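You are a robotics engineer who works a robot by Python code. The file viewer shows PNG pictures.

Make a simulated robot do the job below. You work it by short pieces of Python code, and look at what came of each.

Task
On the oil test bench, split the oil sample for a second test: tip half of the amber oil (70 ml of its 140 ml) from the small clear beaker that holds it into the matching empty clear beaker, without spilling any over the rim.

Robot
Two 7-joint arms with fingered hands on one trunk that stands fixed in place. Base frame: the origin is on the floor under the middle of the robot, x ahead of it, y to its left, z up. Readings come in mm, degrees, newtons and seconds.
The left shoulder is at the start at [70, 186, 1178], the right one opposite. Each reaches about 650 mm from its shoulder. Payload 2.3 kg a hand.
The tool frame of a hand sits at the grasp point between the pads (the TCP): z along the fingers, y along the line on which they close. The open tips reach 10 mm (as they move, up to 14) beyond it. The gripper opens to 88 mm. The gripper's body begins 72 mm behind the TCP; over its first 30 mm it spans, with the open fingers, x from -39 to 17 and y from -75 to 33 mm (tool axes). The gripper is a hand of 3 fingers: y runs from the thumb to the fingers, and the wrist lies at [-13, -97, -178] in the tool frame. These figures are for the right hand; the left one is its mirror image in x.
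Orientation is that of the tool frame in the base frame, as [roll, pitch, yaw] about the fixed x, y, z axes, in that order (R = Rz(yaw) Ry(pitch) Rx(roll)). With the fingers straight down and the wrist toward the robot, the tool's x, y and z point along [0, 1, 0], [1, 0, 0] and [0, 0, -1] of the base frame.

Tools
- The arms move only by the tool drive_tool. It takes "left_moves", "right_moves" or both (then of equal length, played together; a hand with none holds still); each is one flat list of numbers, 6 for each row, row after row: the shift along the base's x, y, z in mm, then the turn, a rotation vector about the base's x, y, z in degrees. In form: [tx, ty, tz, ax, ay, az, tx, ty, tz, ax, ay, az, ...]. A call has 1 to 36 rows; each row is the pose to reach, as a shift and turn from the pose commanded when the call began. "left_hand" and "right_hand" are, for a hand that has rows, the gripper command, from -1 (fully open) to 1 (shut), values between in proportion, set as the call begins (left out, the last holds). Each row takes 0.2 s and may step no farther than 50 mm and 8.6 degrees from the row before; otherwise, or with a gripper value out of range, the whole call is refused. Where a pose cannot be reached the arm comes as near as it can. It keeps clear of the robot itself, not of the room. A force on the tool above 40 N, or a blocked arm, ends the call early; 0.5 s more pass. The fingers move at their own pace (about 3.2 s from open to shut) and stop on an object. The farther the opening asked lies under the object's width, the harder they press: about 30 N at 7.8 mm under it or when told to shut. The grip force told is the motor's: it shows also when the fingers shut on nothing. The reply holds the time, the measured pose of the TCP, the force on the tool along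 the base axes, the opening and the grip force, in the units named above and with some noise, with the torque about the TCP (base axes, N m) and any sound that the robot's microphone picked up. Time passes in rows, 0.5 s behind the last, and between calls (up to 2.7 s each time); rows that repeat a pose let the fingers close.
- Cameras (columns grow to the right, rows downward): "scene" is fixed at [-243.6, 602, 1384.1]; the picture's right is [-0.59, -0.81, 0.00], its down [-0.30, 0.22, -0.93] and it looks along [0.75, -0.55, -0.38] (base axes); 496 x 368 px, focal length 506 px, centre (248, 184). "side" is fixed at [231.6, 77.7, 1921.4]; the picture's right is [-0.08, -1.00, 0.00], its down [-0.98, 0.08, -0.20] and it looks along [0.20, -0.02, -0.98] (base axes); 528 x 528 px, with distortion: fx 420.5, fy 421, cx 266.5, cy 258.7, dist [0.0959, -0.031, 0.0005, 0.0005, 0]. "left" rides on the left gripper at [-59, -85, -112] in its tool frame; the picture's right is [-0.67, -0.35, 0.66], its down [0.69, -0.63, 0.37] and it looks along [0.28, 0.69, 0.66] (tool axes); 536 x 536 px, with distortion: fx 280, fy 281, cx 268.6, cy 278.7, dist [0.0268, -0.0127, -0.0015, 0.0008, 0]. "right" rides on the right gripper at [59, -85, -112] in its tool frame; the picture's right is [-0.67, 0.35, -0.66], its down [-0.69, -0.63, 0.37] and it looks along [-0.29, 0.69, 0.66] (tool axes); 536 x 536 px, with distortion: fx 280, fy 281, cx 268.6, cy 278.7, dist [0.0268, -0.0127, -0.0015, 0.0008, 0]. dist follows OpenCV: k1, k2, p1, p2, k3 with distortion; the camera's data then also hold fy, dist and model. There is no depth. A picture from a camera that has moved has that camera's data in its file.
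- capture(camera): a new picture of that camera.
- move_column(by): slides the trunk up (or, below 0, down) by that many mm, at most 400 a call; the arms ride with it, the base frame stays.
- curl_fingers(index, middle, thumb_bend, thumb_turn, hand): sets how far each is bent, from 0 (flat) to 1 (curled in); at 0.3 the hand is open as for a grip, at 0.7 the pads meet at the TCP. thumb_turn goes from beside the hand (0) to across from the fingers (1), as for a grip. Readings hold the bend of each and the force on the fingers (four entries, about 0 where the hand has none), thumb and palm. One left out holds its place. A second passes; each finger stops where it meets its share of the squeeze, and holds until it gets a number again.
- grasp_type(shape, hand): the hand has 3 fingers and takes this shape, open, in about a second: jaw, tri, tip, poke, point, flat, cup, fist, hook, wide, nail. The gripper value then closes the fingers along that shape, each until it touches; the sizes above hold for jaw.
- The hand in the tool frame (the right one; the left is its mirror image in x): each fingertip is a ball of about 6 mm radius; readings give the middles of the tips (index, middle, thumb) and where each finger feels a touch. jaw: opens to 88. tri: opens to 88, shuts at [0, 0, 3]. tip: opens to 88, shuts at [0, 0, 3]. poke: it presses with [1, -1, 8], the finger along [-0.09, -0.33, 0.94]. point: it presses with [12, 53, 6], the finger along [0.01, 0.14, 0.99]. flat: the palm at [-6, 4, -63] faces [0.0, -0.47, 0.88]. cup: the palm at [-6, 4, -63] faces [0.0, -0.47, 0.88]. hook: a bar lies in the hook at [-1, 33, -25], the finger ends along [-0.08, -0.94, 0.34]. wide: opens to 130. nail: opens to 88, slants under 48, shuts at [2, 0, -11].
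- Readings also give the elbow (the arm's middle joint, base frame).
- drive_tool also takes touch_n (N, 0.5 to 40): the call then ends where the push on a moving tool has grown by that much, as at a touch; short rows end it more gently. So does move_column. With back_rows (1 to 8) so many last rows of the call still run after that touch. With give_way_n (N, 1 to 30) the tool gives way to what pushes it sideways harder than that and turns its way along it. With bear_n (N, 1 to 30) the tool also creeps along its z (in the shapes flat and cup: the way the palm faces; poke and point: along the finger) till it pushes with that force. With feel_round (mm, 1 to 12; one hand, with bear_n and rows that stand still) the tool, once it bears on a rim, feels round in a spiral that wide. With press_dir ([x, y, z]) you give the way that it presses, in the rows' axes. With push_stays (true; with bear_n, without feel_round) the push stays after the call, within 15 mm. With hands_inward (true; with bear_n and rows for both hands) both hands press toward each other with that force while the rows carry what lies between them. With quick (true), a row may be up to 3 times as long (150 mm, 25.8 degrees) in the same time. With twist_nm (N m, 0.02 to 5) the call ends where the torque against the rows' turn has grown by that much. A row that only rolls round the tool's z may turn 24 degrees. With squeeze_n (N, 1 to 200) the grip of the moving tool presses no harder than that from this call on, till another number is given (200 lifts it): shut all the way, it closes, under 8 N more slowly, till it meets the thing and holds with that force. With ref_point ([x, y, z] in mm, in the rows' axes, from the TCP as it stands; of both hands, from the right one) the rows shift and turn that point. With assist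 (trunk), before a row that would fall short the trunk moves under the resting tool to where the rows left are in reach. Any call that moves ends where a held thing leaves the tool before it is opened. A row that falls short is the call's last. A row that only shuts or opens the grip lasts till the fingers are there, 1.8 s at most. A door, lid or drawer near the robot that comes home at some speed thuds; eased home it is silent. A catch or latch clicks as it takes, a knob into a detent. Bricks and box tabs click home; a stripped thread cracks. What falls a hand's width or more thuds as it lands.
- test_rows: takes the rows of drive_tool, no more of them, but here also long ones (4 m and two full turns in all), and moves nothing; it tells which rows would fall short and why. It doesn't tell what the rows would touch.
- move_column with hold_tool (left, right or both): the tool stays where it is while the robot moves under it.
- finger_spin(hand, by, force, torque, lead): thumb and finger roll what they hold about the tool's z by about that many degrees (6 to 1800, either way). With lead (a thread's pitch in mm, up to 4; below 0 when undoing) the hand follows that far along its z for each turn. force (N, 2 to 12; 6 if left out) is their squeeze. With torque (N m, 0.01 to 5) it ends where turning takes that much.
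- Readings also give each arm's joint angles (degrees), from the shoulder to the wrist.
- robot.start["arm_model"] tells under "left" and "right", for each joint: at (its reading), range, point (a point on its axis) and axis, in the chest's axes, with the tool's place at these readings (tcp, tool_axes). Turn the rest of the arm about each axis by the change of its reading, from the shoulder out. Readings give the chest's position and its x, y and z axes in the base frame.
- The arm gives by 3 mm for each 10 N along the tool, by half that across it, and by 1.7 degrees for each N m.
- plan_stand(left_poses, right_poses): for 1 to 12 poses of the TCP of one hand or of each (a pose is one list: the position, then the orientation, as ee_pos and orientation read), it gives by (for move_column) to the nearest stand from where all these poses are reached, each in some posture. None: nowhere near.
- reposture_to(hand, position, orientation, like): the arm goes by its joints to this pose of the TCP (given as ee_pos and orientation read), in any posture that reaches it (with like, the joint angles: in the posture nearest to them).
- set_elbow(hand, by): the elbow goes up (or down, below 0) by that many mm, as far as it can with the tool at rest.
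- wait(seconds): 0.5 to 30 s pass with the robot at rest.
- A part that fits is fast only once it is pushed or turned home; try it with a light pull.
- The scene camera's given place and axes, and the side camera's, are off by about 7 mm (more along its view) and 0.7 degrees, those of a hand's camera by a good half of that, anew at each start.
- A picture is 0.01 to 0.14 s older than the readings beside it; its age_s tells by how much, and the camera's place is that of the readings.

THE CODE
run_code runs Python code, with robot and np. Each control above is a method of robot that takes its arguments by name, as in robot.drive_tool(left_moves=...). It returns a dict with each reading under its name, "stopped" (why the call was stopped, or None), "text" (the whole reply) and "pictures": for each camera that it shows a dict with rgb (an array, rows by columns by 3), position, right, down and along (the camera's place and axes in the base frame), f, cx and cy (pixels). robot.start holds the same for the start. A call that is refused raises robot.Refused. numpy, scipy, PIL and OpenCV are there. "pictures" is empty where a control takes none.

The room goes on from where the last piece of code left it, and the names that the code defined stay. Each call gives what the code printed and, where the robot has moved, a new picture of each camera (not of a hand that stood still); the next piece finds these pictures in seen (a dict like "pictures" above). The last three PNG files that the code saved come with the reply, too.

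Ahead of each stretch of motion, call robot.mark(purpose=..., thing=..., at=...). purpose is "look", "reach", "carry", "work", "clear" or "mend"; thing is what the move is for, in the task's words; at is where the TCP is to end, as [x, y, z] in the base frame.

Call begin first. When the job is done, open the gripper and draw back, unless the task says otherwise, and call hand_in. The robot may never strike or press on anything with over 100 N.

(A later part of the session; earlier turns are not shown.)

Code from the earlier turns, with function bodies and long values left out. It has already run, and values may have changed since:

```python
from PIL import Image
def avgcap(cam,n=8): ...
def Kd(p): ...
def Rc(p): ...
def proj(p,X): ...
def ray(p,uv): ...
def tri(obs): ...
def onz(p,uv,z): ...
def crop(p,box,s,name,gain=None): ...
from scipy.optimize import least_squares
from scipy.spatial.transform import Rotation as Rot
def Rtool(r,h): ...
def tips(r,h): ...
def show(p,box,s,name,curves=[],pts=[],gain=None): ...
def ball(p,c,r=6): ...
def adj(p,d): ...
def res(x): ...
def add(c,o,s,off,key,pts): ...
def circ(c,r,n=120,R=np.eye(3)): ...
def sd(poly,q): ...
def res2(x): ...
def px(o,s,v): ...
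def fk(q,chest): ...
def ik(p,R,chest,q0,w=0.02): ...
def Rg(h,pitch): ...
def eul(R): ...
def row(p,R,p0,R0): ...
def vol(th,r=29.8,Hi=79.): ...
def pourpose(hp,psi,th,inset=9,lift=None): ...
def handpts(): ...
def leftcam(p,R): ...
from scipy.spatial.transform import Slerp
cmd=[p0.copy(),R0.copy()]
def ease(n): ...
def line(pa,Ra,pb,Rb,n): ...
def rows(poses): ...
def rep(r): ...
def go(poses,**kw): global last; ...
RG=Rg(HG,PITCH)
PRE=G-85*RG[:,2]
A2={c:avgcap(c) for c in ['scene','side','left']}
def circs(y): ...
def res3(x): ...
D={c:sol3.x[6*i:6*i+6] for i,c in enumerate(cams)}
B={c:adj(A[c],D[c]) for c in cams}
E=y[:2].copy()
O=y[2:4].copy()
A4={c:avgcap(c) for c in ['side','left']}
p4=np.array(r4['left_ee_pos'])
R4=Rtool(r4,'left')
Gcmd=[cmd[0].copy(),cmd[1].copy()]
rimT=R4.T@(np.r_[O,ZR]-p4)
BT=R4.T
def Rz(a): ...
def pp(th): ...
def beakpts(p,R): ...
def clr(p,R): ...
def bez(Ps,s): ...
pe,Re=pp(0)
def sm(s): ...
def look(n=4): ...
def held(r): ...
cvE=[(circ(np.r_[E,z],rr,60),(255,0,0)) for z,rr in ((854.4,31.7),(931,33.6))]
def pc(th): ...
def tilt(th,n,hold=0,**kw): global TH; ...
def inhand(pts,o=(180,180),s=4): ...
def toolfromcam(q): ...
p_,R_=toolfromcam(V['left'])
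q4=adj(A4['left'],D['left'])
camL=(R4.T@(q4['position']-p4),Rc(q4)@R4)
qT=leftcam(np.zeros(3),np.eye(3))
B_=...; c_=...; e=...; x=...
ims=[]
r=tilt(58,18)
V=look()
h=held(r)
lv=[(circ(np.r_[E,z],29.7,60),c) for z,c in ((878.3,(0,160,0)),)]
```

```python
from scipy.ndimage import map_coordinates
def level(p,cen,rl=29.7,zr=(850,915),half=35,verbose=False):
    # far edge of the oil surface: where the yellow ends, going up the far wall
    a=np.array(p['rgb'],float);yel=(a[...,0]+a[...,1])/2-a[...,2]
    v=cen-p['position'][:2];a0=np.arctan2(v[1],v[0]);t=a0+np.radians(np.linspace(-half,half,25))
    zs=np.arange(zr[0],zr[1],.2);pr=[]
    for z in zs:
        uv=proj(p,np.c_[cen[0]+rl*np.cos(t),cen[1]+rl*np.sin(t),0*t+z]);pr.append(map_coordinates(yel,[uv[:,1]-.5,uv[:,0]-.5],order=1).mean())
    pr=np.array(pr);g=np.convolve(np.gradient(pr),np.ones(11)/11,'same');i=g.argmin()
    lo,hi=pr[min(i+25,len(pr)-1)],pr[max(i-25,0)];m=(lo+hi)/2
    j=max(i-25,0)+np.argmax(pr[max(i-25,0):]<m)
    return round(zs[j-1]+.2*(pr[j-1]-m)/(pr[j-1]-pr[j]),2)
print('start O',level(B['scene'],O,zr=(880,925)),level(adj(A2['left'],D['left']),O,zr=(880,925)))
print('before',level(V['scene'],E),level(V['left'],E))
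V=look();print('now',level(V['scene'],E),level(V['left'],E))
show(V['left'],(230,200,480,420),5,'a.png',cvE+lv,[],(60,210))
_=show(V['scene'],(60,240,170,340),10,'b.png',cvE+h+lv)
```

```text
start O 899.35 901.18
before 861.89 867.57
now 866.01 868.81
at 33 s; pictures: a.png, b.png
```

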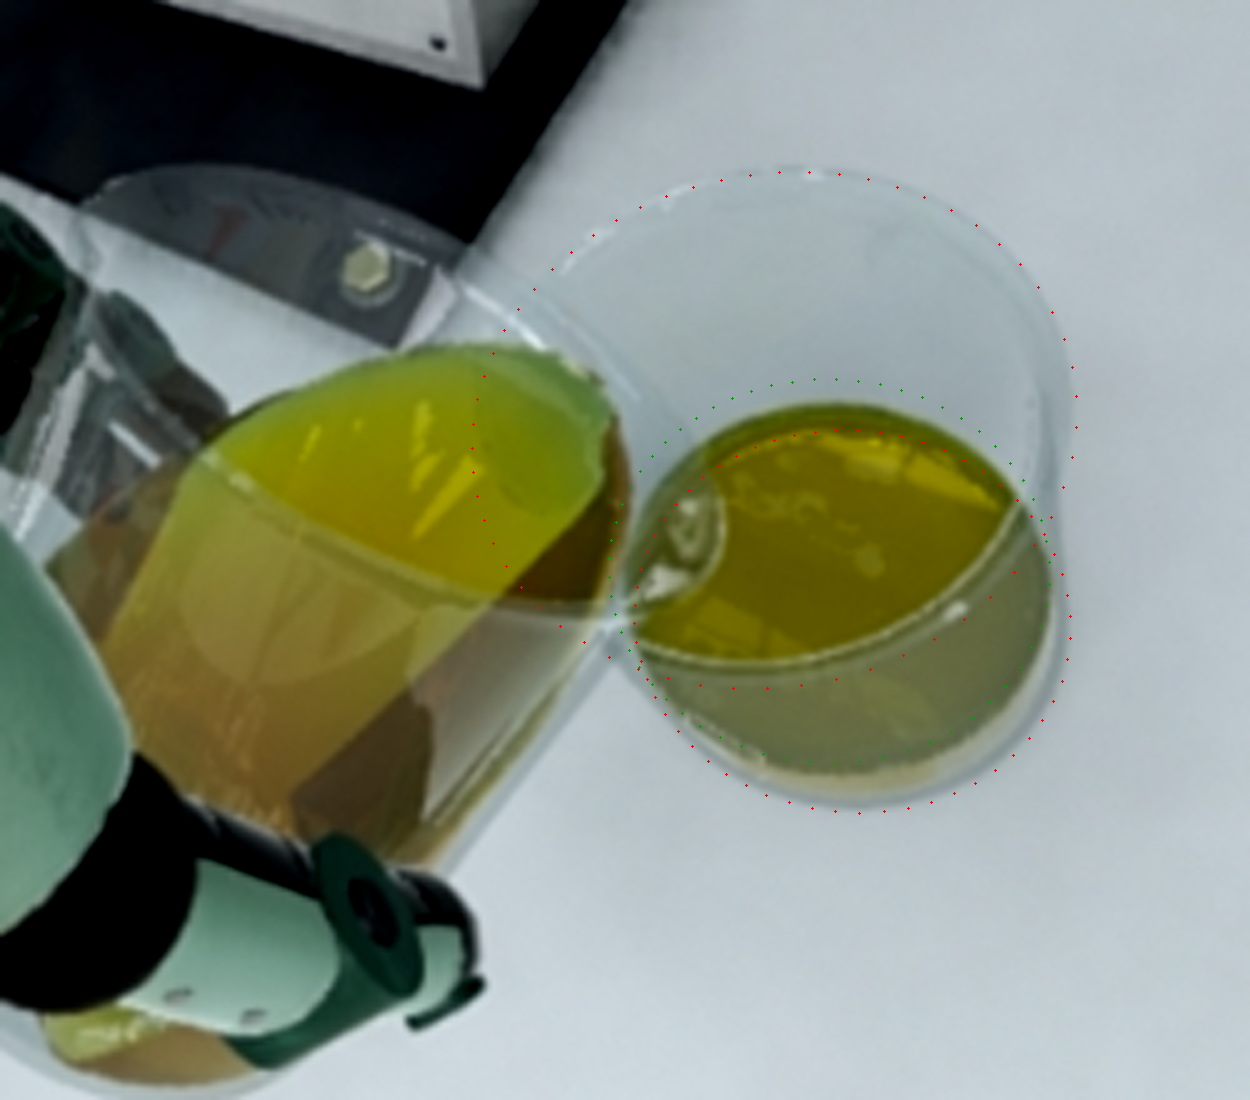

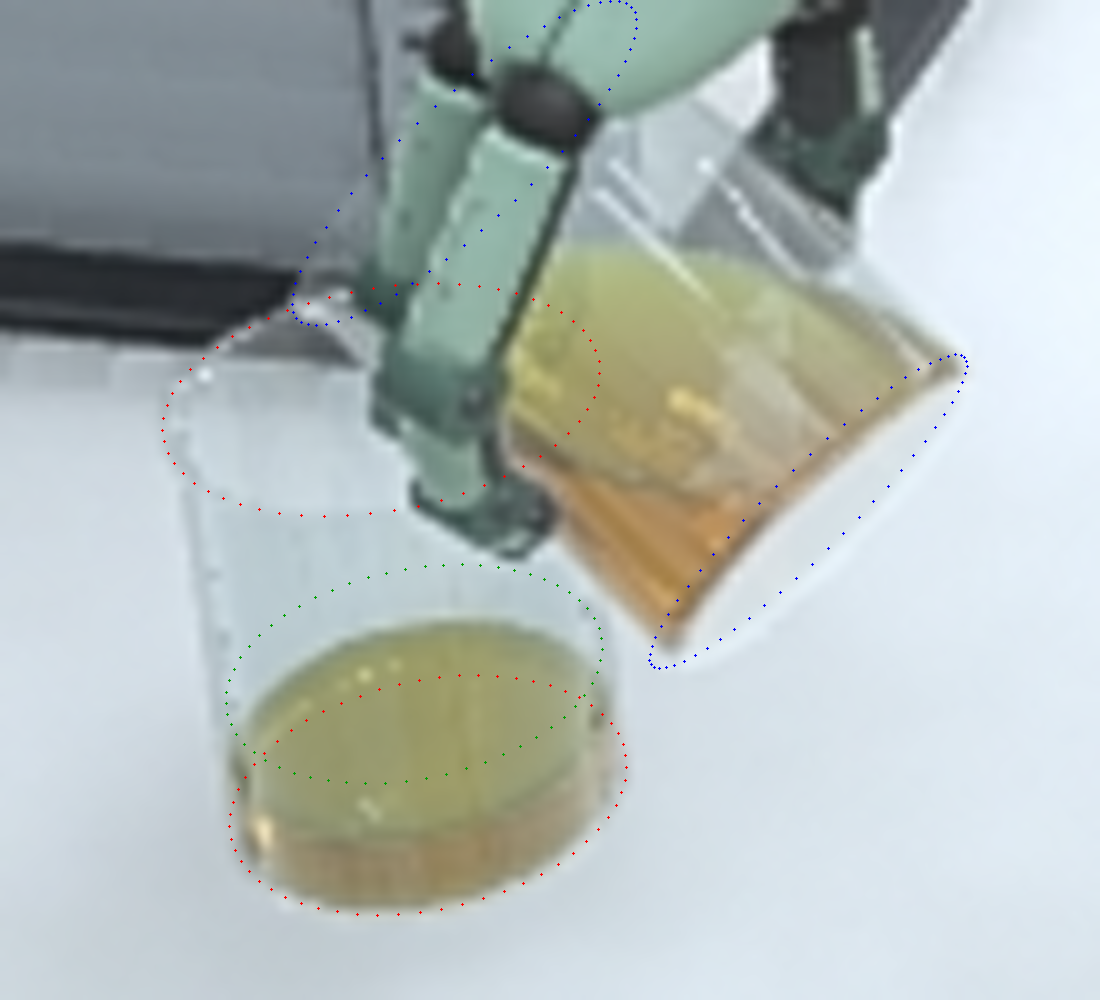

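```python
r=tilt(65.3,10)
for i in range(6):
    w=robot.wait(seconds=1.0)
    s_=adj(robot.capture(camera='scene')['pictures']['scene'],D['scene']);z=level(s_,E);print(w['t'],z)
    if z>877.5:
        r=tilt(55,4);break
    if i>1 and abs(z-zp)<0.12: break
    zp=z
V=look(2);h=held(r);print('now',level(V['scene'],E),level(V['left'],E))
show(V['left'],(230,200,480,420),5,'a.png',cvE+lv,[],(60,210))
_=show(V['scene'],(60,240,170,340),10,'b.png',cvE+h+lv)
```

```text
stopped None t 35.4
  left_ee_pos [397.5, 359.8, 962.5]
  left_orientation [-174.6, 3.0, -158.2]
  left_wrist_force [-0.4, -0.9, -1.7]
  left_ft_torque [0.0, -0.02, -0.01]
  left_grip_width 58.4
  left_gripper_force 15.0
  left_shape jaw
  left_bend [0.43, 0.43, 0.45, 0.99]
  left_finger forces [9.3, 5.2, 0.0, 0.0, 14.3, 0.0]
  left_fingertips [[-5.3, 36.3, 4.2], [8.4, 36.1, 4.4], [-0.2, -35.7, 3.0]]
  left_touch [[-5.6, 32.1, 2.7], [9.2, 31.9, 3.7], [-0.6, -32.3, 3.4]]
  left_joint angles [129.7, 23.4, 2.6, 89.6, 118.6, 58.5, -40.3]
  left_elbow [245.3, 275.8, 1295.2]
  left joints allow a turn about the tool's z of [210.0, -60.0]
  chest position [5.4, -0.8, 1178.2]
36.6 872.98
38.2 874.01
39.8 874.89
41.5 875.41
43.2 875.59
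44.7 875.74
tilt 64.93 pos err [-2.3  1.2 -0.9]
now 875.68 881.25
at 45 s; pictures: scene, left, side, a.png, b.png
```

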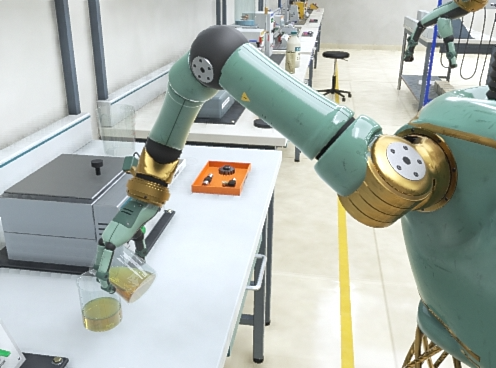

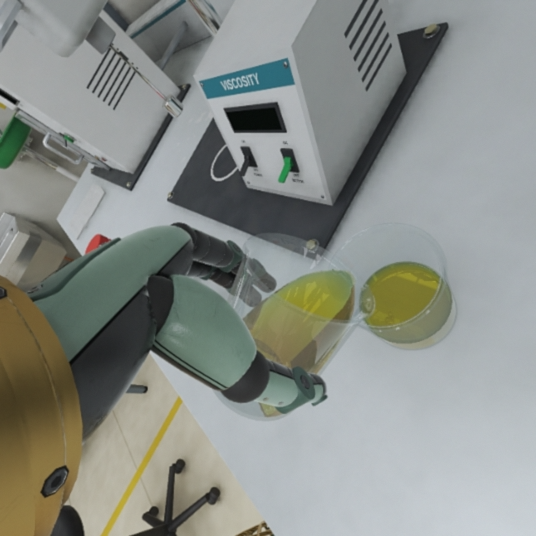

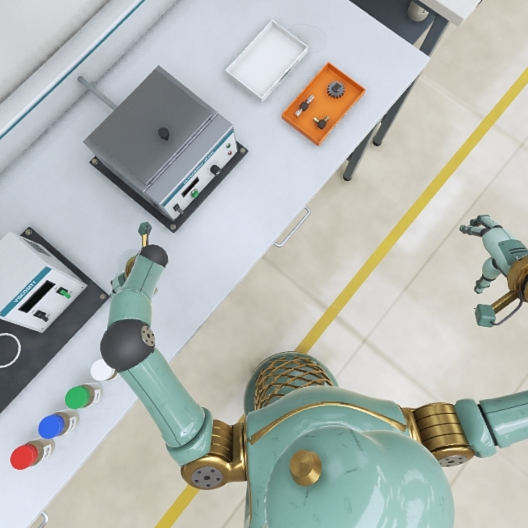

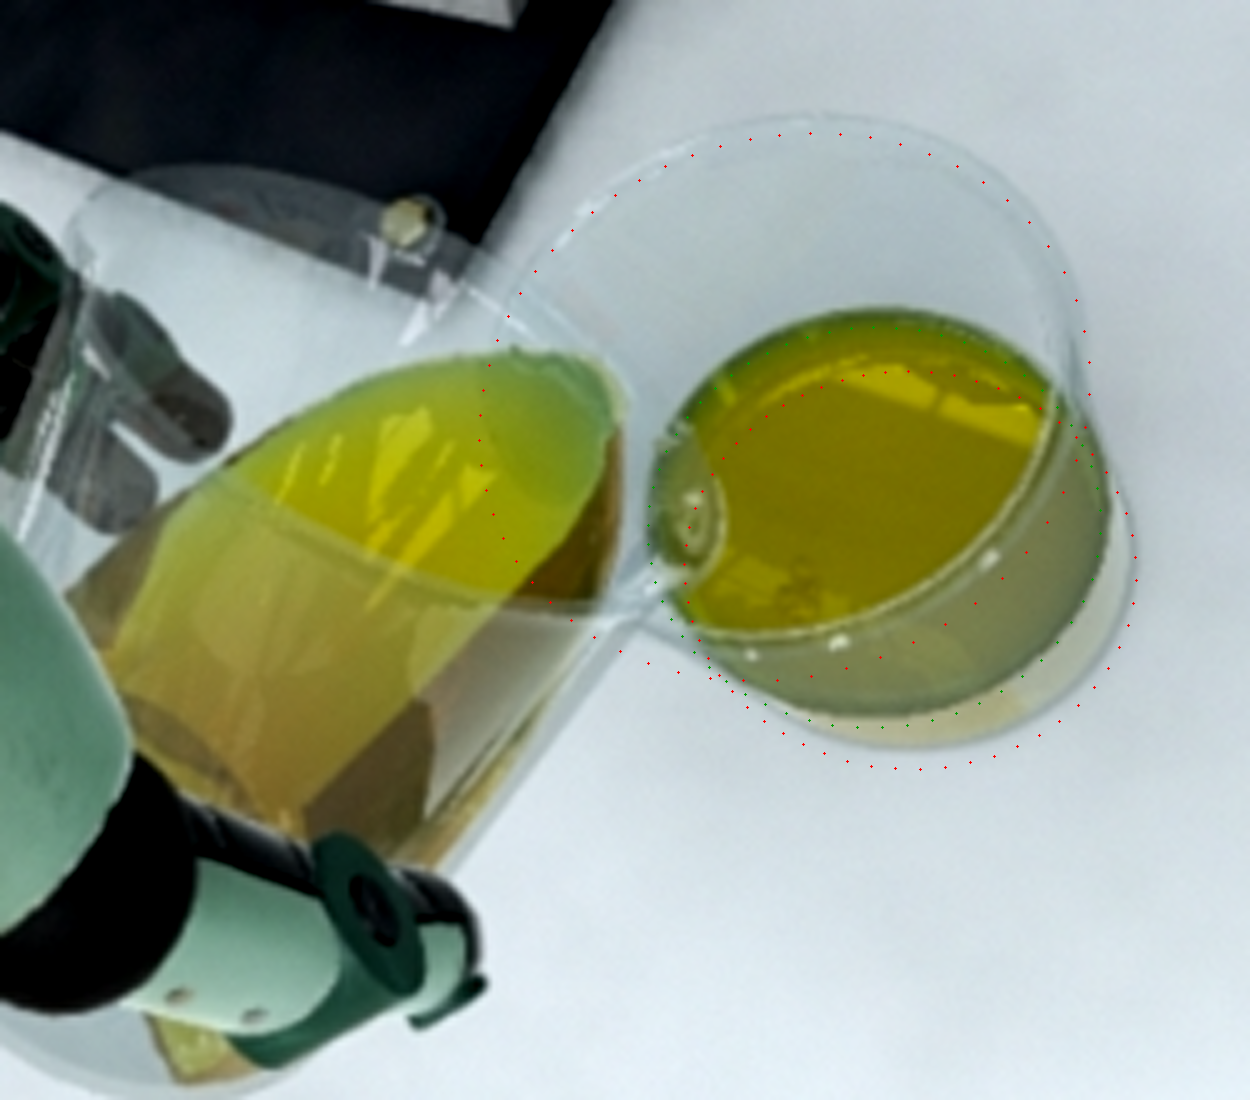

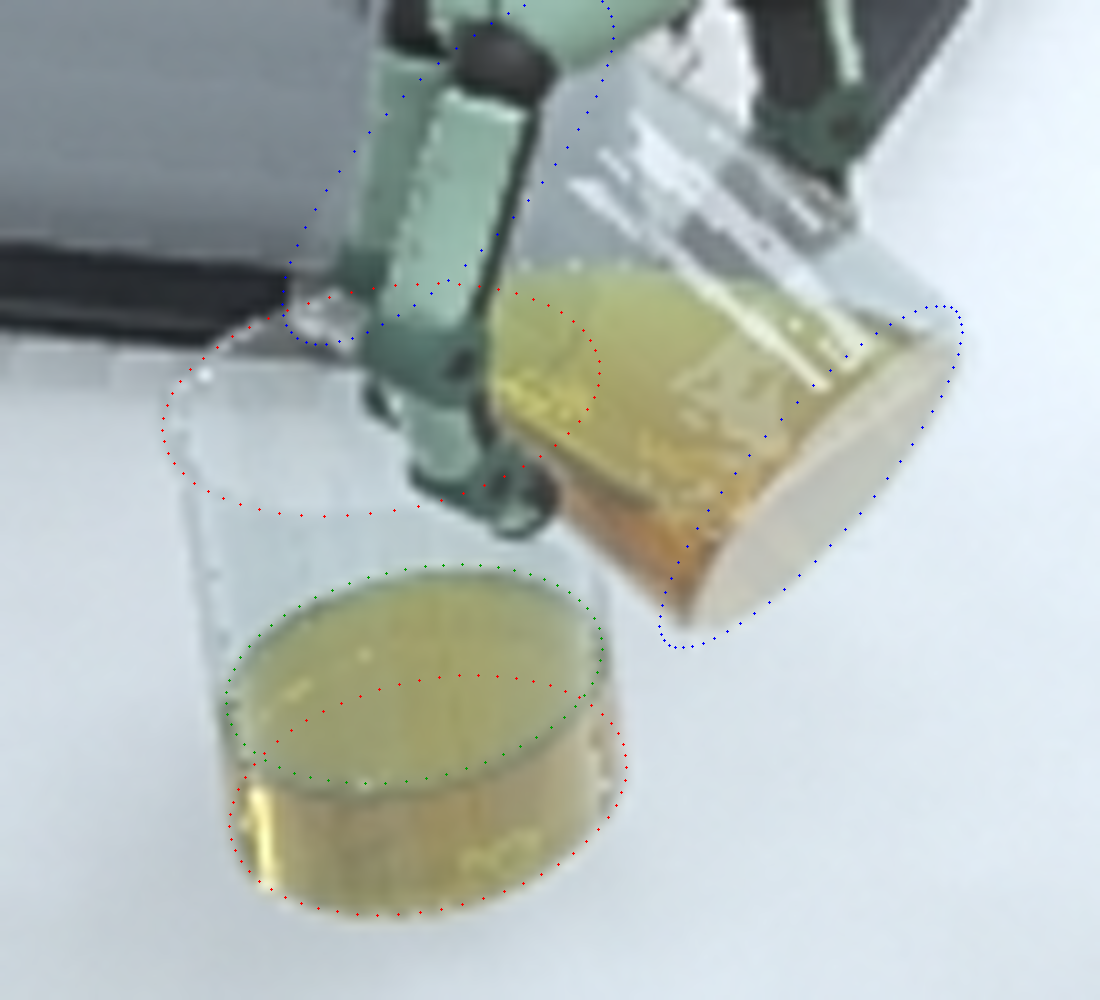

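```python
def prof(p,cen,zs,near,rl=30.,half=30):
    a=np.array(p['rgb'],float);v=cen-p['position'][:2];a0=np.arctan2(v[1],v[0])+(np.pi if near else 0);t=a0+np.radians(np.linspace(-half,half,31))
    out=[]
    for z in zs:
        uv=proj(p,np.c_[cen[0]+rl*np.cos(t),cen[1]+rl*np.sin(t),0*t+z]);out.append([map_coordinates(a[...,k],[uv[:,1]-.5,uv[:,0]-.5],order=3).mean() for k in range(3)])
    return np.array(out)
sc=adj(avgcap('scene',3),D['scene']);print(level(sc,E))
for nm,p,cen,zs,near in [('E far',sc,E,np.arange(871,885),0),('E near',sc,E,np.arange(871,885),1),('E floor',sc,E,np.arange(846,860),1),('O far',B['scene'],O,np.arange(895,909),0),('O near',B['scene'],O,np.arange(895,909),1),('O floor',B['scene'],O,np.arange(846,860),1)]:
    pr=prof(p,cen,zs,near);print(nm,[(int(z),int(v)) for z,v in zip(zs,pr@[.3,.59,.11])])
```

```text
875.69
E far [(871, 154), (872, 154), (873, 152), (874, 148), (875, 144), (876, 149), (877, 170), (878, 194), (879, 203), (880, 200), (881, 198), (882, 198), (883, 198), (884, 198)]
E near [(871, 140), (872, 140), (873, 139), (874, 136), (875, 131), (876, 131), (877, 138), (878, 147), (879, 151), (880, 152), (881, 153), (882, 153), (883, 153), (884, 153)]
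E floor [(846, 206), (847, 205), (848, 204), (849, 205), (850, 206), (851, 200), (852, 185), (853, 167), (854, 156), (855, 152), (856, 149), (857, 146), (858, 143), (859, 143)]
O far [(895, 154), (896, 156), (897, 160), (898, 165), (899, 172), (900, 182), (901, 197), (902, 213), (903, 226), (904, 230), (905, 230), (906, 228), (907, 227), (908, 226)]
O near [(895, 150), (896, 150), (897, 149), (898, 148), (899, 148), (900, 149), (901, 150), (902, 150), (903, 148), (904, 146), (905, 147), (906, 149), (907, 149), (908, 147)]
O floor [(846, 239), (847, 239), (848, 239), (849, 239), (850, 238), (851, 236), (852, 228), (853, 208), (854, 180), (855, 153), (856, 140), (857, 140), (858, 145), (859, 150)]
at 45 s; pictures: none, as the robot has not moved
```

```python
robot.mark(purpose='work',thing='tip the oil beaker back upright',at=pc(0)[0].tolist())
r=tilt(0,18)
V=look(2);h=held(r)
qT['rgb']=V['left']['rgb']
show(qT,(200,220,400,435),5,'a.png',[(circ(rimT,33.6,60,BT),(0,0,255)),(circ(rimT-76.5*BT[:,2],31.7,60,BT),(0,0,255)),(circ(rimT-(931-878)*BT[:,2],29.7,60,BT),(255,0,0))],[],(60,210))
show(V['scene'],(60,230,180,340),9,'b.png',cvE+h+lv);print(level(V['scene'],E))
```

```text
stopped None t 48.4
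  left_ee_pos [375.6, 351.1, 974.1]
  left_orientation [179.3, 67.6, -162.6]
  left_wrist_force [0.0, -0.2, -0.6]
  left_ft_torque [-0.01, -0.02, -0.02]
  left_grip_width 59.2
  left_gripper_force 15.4
  left_shape jaw
  left_bend [0.43, 0.43, 0.45, 0.99]
  left_finger forces [9.6, 5.6, 0.0, 0.0, 15.1, 0.0]
  left_fingertips [[-4.3, 35.1, 3.9], [8.4, 36.1, 4.4], [-0.2, -35.9, 3.3]]
  left_touch [[-4.4, 31.7, 4.0], [9.2, 32.3, 3.5], [0.2, -31.4, 3.4]]
  left_joint angles [110.0, 2.5, -4.6, 130.4, 48.6, 82.6, 94.4]
  left_elbow [291.8, 197.5, 1235.3]
  left joints allow a turn about the tool's z of [250.0, -110.0]
  chest position [5.6, -1.2, 1178.6]
tilt 0.21 pos err [-1.6  1.1  0.7]
875.64
at 48 s; pictures: scene, left, side, a.png, b.png
```

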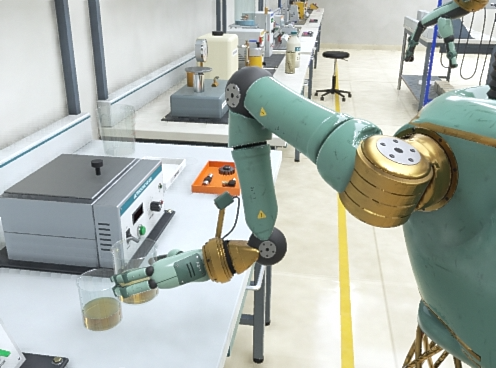

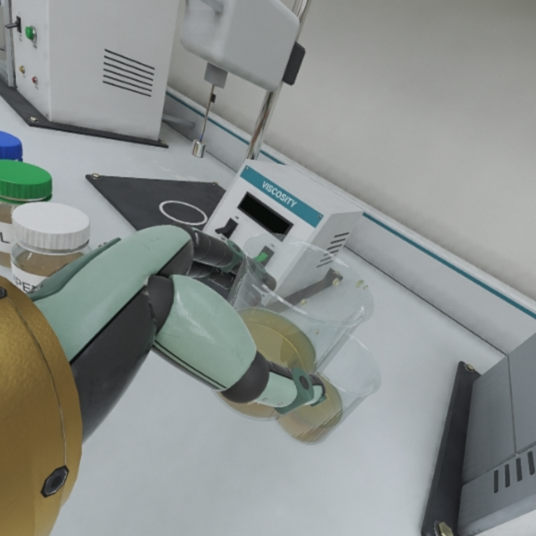

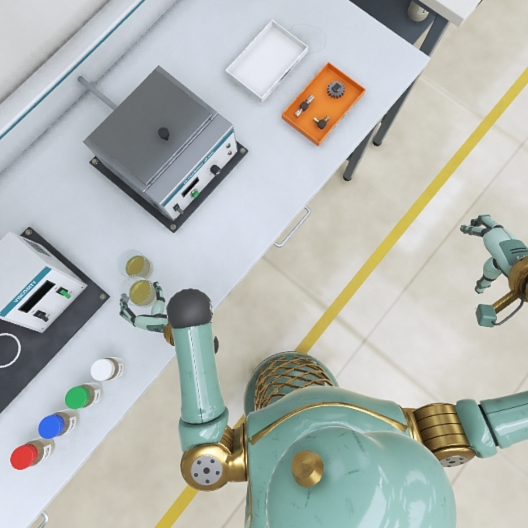

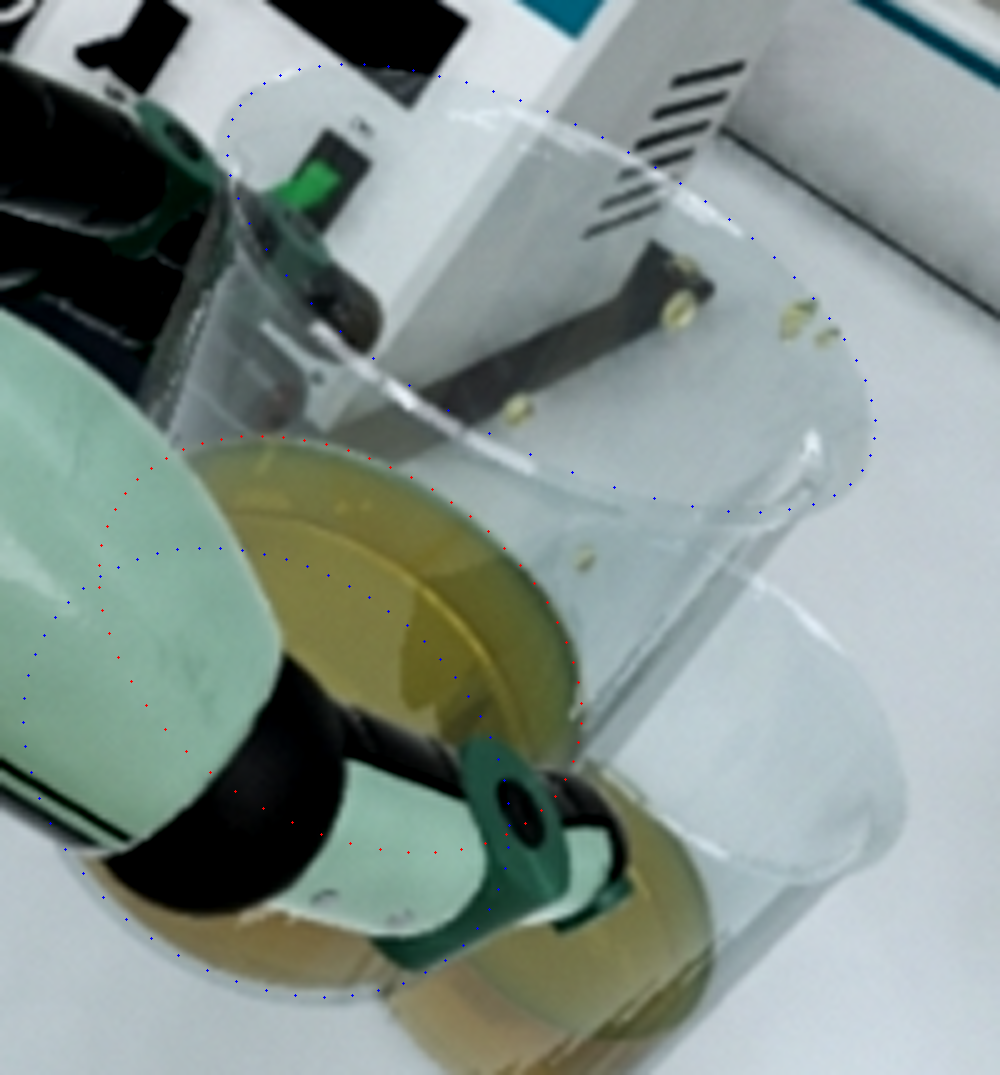

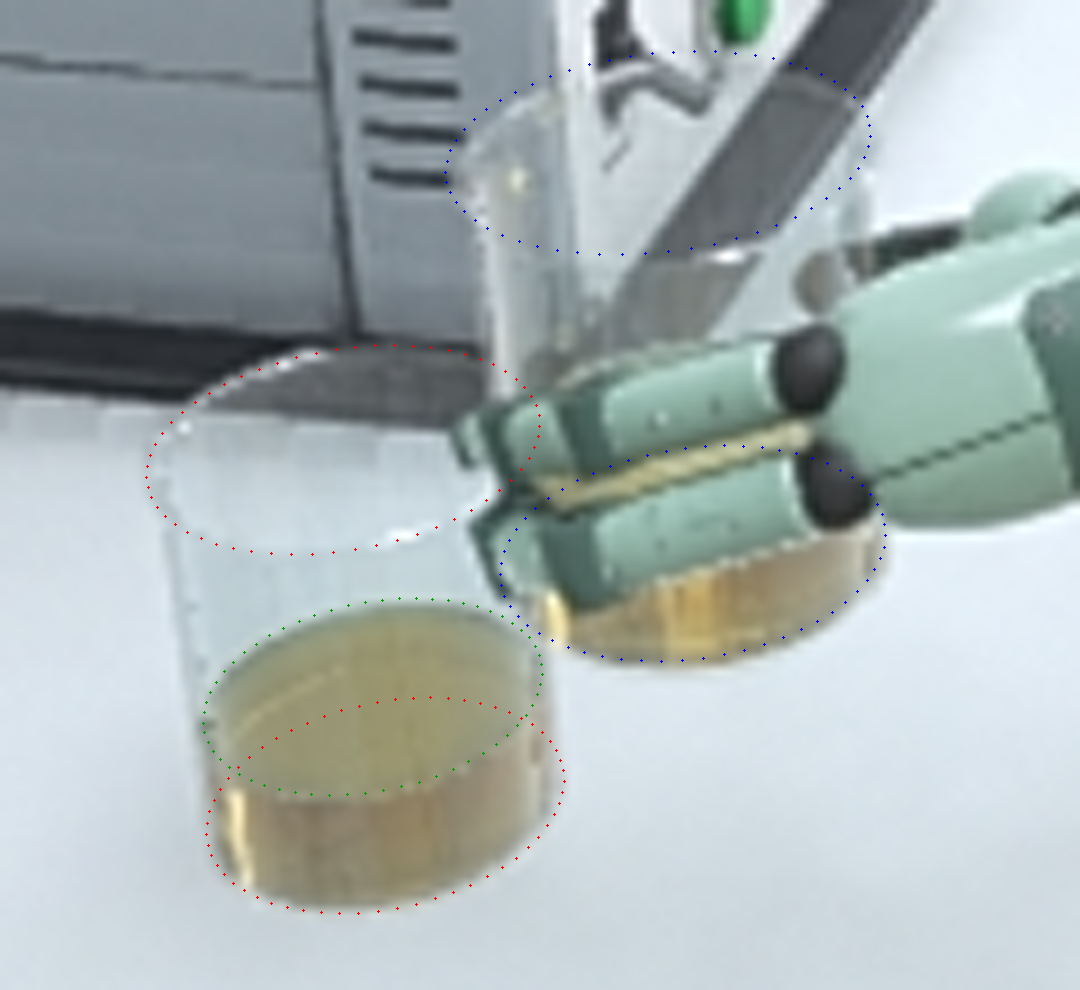

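```python
robot.mark(purpose='carry',thing='small clear beaker back to its place',at=Gcmd[0].tolist())
g=Gcmd[0]+[0,0,4];sl=Slerp([0,1],Rot.from_matrix([cmd[1],Gcmd[1]]))
ctrl=[cmd[0],pe+[35,-85,5],g+[-70,10,91],g+[0,0,86],g]
back=[(bez(ctrl,s),sl(sm(s/.9)).as_matrix()) for s in ease(24)]
t=robot.test_rows(left_moves=rows(back))['text'];print(t)
if t.startswith('every row'):
    r=go(back)
    if not r['stopped']:
        r=go([(g-[0,0,d],Gcmd[1]) for d in (1.5,3,4,4.8)],touch_n=2.5)
```

```text
every row is in reach
left fingertips at the last pose, as now bent (base frame): [[606.0, 186.0, 898.0], [601.0, 189.0, 885.0], [579.0, 121.0, 893.0]]
stopped None t 54.3
  left_ee_pos [589.4, 155.9, 893.8]
  left_orientation [179.9, 68.1, 159.7]
  left_wrist_force [0.1, 0.9, -1.7]
  left_ft_torque [0.01, -0.05, -0.03]
  left_grip_width 58.5
  left_gripper_force 14.9
  left_shape jaw
  left_bend [0.43, 0.43, 0.45, 0.99]
  left_finger forces [10.1, 5.1, 0.0, 0.0, 15.1, 0.1]
  left_fingertips [[-4.3, 35.1, 3.9], [9.0, 34.3, 3.2], [-0.2, -35.9, 3.3]]
  left_touch [[-4.9, 32.1, 3.1], [8.6, 31.8, 2.7], [-0.4, -33.5, 3.0]]
  left_joint angles [85.4, -7.8, 4.3, 63.5, 32.6, 56.0, 59.9]
  left_elbow [291.7, 153.4, 1137.8]
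  left joints allow a turn about the tool's z of [70.0, -130.0]
  chest position [4.9, -2.1, 1178.5]
stopped None t 55.4
  left_ee_pos [589.0, 155.4, 889.8]
  left_orientation [179.9, 68.1, 159.7]
  left_wrist_force [0.2, 0.9, -1.1]
  left_ft_torque [0.0, 0.01, -0.01]
  left_grip_width 58.5
  left_gripper_force 14.9
  left_shape jaw
  left_bend [0.43, 0.43, 0.45, 0.99]
  left_finger forces [10.2, 5.0, 0.1, 0.0, 15.0, 0.1]
  left_fingertips [[-4.3, 35.1, 3.9], [9.0, 34.3, 3.2], [-0.2, -35.9, 3.3]]
  left_touch [[-4.9, 31.8, 3.4], [9.3, 31.6, 3.6], [-0.4, -33.0, 2.8]]
  left_joint angles [84.0, -7.7, 4.2, 61.7, 32.6, 55.6, 59.6]
  left_elbow [294.1, 152.6, 1130.2]
  left joints allow a turn about the tool's z of [60.0, -130.0]
  chest position [4.9, -2.1, 1178.5]
at 55 s; pictures: scene, left, side
```

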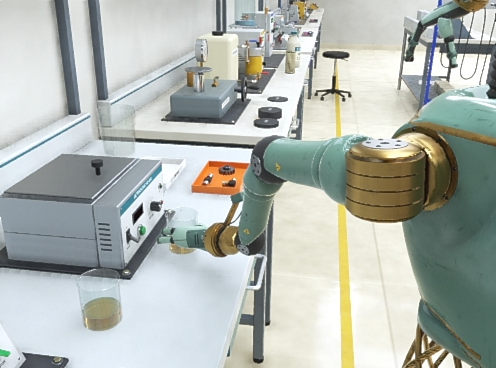

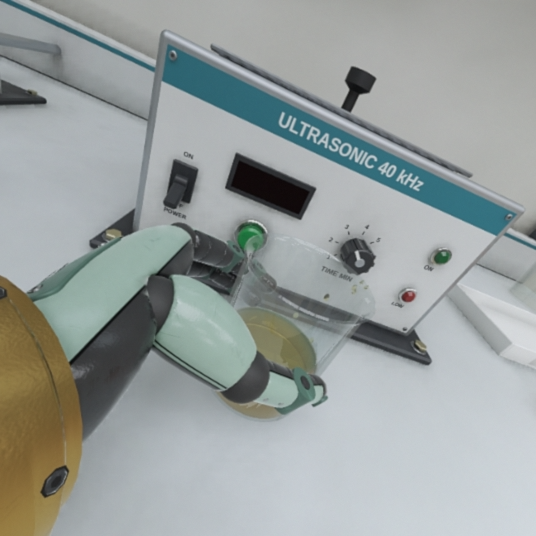

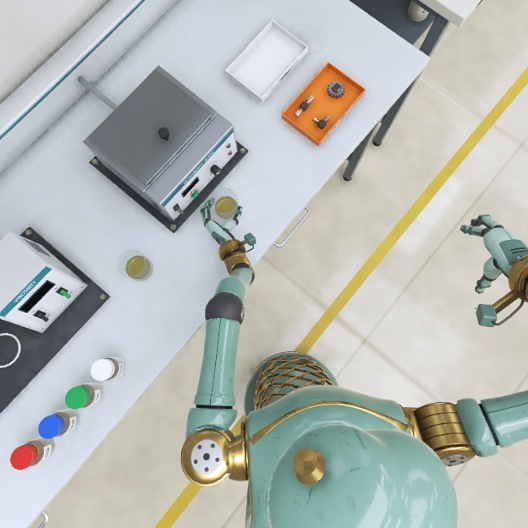

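```python
r=go([(cmd[0]-[0,0,0.9],cmd[1])],touch_n=2.5)
END=PRE+np.array([-45,10,75.])
robot.mark(purpose='clear',thing='small clear beaker with the amber oil',at=END.tolist())
r=go([tuple(cmd)],left_hand=-1)
```

```text
stopped None t 55.9
  left_ee_pos [589.3, 155.4, 889.4]
  left_orientation [179.6, 68.1, 159.5]
  left_wrist_force [0.2, 0.0, 0.2]
  left_ft_torque [0.02, 0.02, -0.01]
  left_grip_width 58.5
  left_gripper_force 14.7
  left_shape jaw
  left_bend [0.44, 0.43, 0.45, 0.98]
  left_finger forces [10.1, 4.9, 0.0, 0.0, 14.9, 0.0]
  left_fingertips [[-4.3, 35.1, 3.9], [9.0, 34.3, 3.2], [-1.5, -35.9, 2.6]]
  left_touch [[-5.4, 31.8, 3.2], [9.3, 31.8, 2.6], [-0.7, -33.5, 3.3]]
  left_joint angles [83.8, -7.7, 4.2, 61.3, 32.6, 55.5, 59.5]
  left_elbow [292.9, 154.2, 1129.7]
  left joints allow a turn about the tool's z of [60.0, -130.0]
  chest position [4.7, -2.2, 1178.5]
stopped None t 57.2
  left_ee_pos [587.9, 154.9, 888.7]
  left_orientation [179.9, 68.1, 159.7]
  left_wrist_force [-0.2, 0.7, 0.1]
  left_mean force [-0.03, 0.1, 0.02]
  left_ft_torque [0.01, -0.01, 0.0]
  left_grip_width 88.0
  left_gripper_force 0.0
  left_shape jaw
  left_bend [0.3, 0.3, 0.33, 0.97]
  left_finger forces [0.1, 0.1, 0.0, 0.0, 0.0, 0.1]
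  left_fingertips [[-5.3, 49.0, 2.6], [9.2, 50.3, 3.7], [-0.2, -49.5, 1.1]]
  left_joint angles [83.7, -7.8, 4.2, 61.2, 32.7, 55.5, 59.4]
  left_elbow [292.4, 152.3, 1135.2]
  left joints allow a turn about the tool's z of [60.0, -130.0]
  chest position [4.5, -2.2, 1178.5]
at 57 s; pictures: scene, left, side
```

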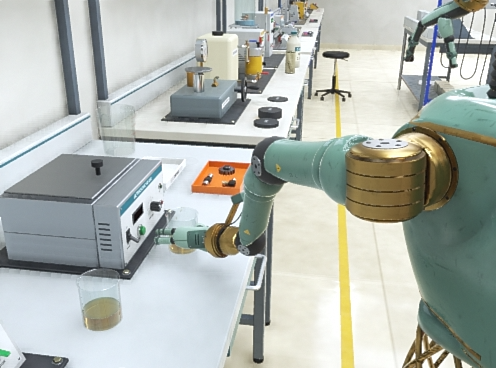

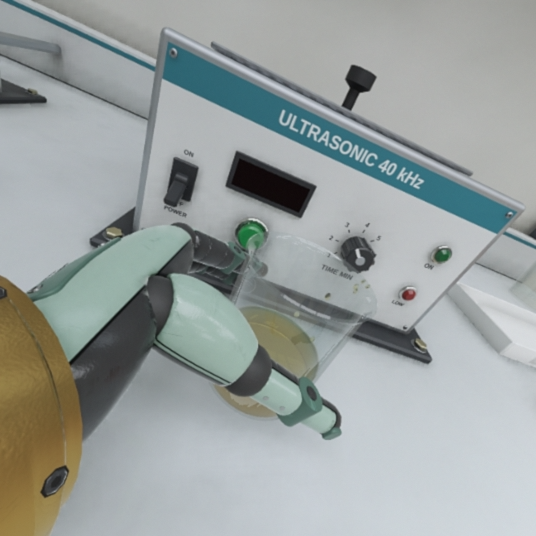

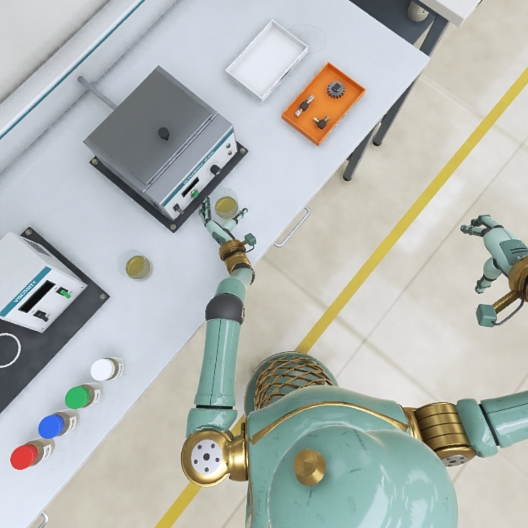

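```python
out=[(bez([cmd[0],cmd[0]-105*RG[:,2],END],s),RG) for s in ease(12)]
t=robot.test_rows(left_moves=rows(out))['text'];print(t)
if t.startswith('every row'): r=go(out)
V=look(4)
print('E',level(V['scene'],E),'O',level(V['scene'],O),level(V['left'],O))
cvA=[(circ(np.r_[c,z],rr,40),col) for c in (E,O) for z,rr,col in ((931,33.6,(255,0,0)),(877.8,29.7,(0,0,255)))]
show(V['scene'],(50,190,230,350),6,'a.png',cvA)
_=show(V['side'],(100,170,260,310),6,'b.png',cvA)
```

```text
every row is in reach
left fingertips at the last pose, as now bent (base frame): [[488.0, 238.0, 1002.0], [485.0, 241.0, 989.0], [452.0, 146.0, 998.0]]
stopped None t 60.6
  left_ee_pos [468.1, 192.7, 998.0]
  left_orientation [179.9, 68.1, 159.7]
  left_wrist_force [1.4, -1.0, 0.4]
  left_ft_torque [-0.01, -0.02, 0.01]
  left_grip_width 88.0
  left_gripper_force 0.0
  left_shape jaw
  left_bend [0.3, 0.3, 0.33, 0.97]
  left_finger forces [0.0, 0.0, 0.1, 0.0, 0.1, 0.0]
  left_fingertips [[-5.3, 49.0, 2.6], [9.2, 50.3, 3.7], [-0.2, -49.5, 1.1]]
  left_joint angles [117.5, -4.7, 3.8, 126.6, 24.3, 81.6, 79.3]
  left_elbow [283.1, 166.2, 1265.9]
  left joints allow a turn about the tool's z of [70.0, -360.0]
  chest position [5.0, -2.3, 1181.7]
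E 875.62 O 875.68 875.7
at 61 s; pictures: scene, left, side, a.png, b.png
```

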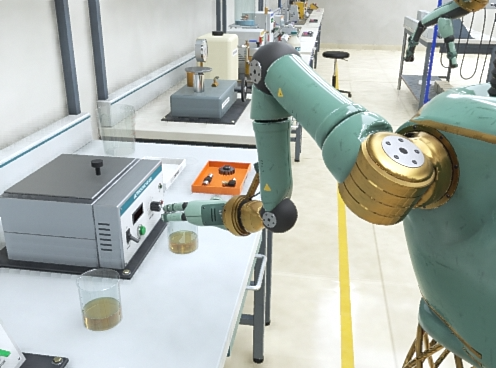

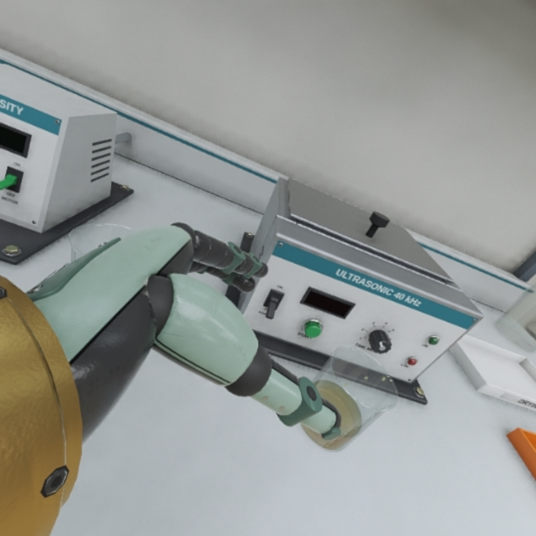

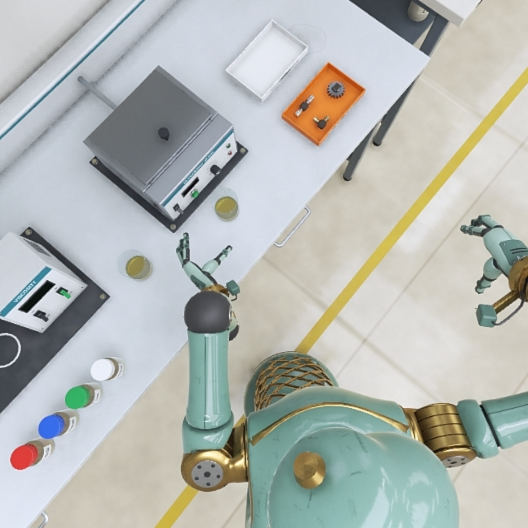

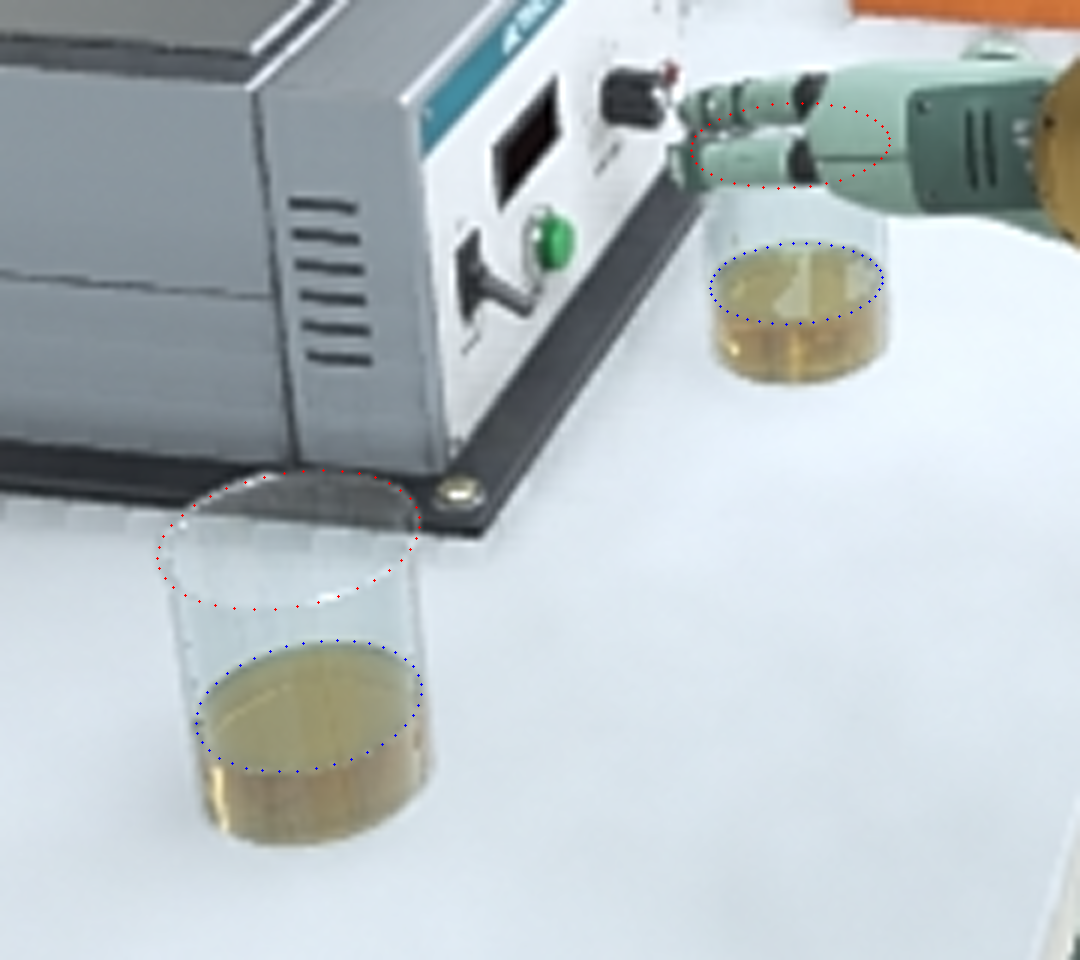

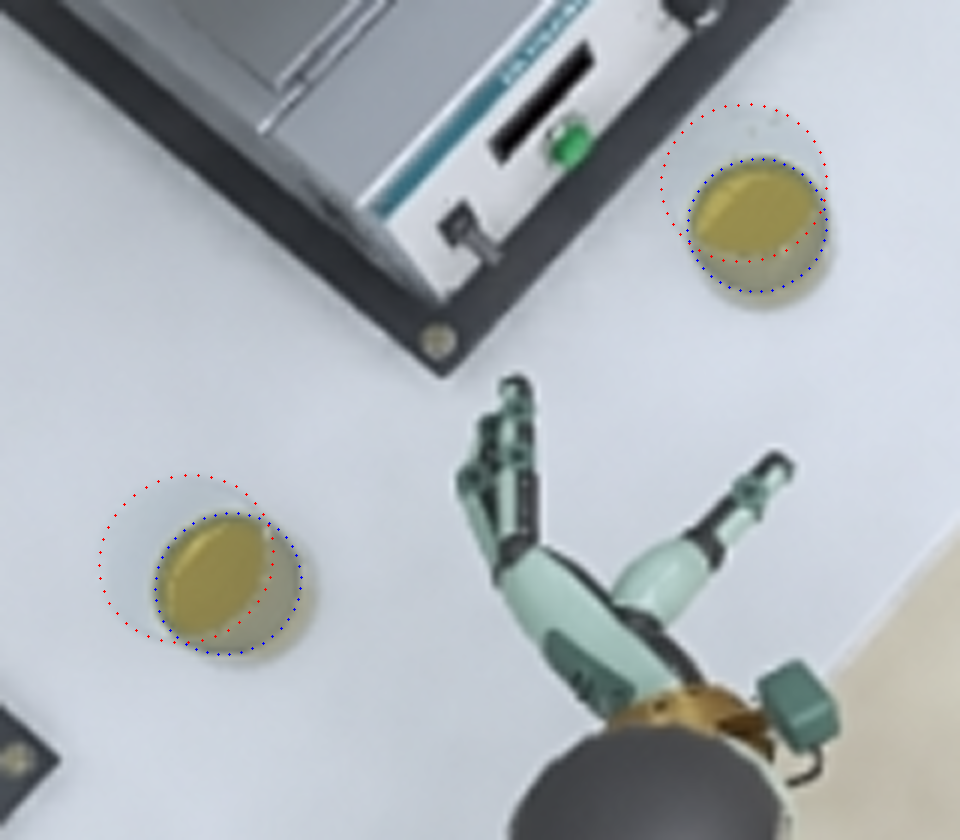

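Request:
hand_in()

```text
Handed in.
```

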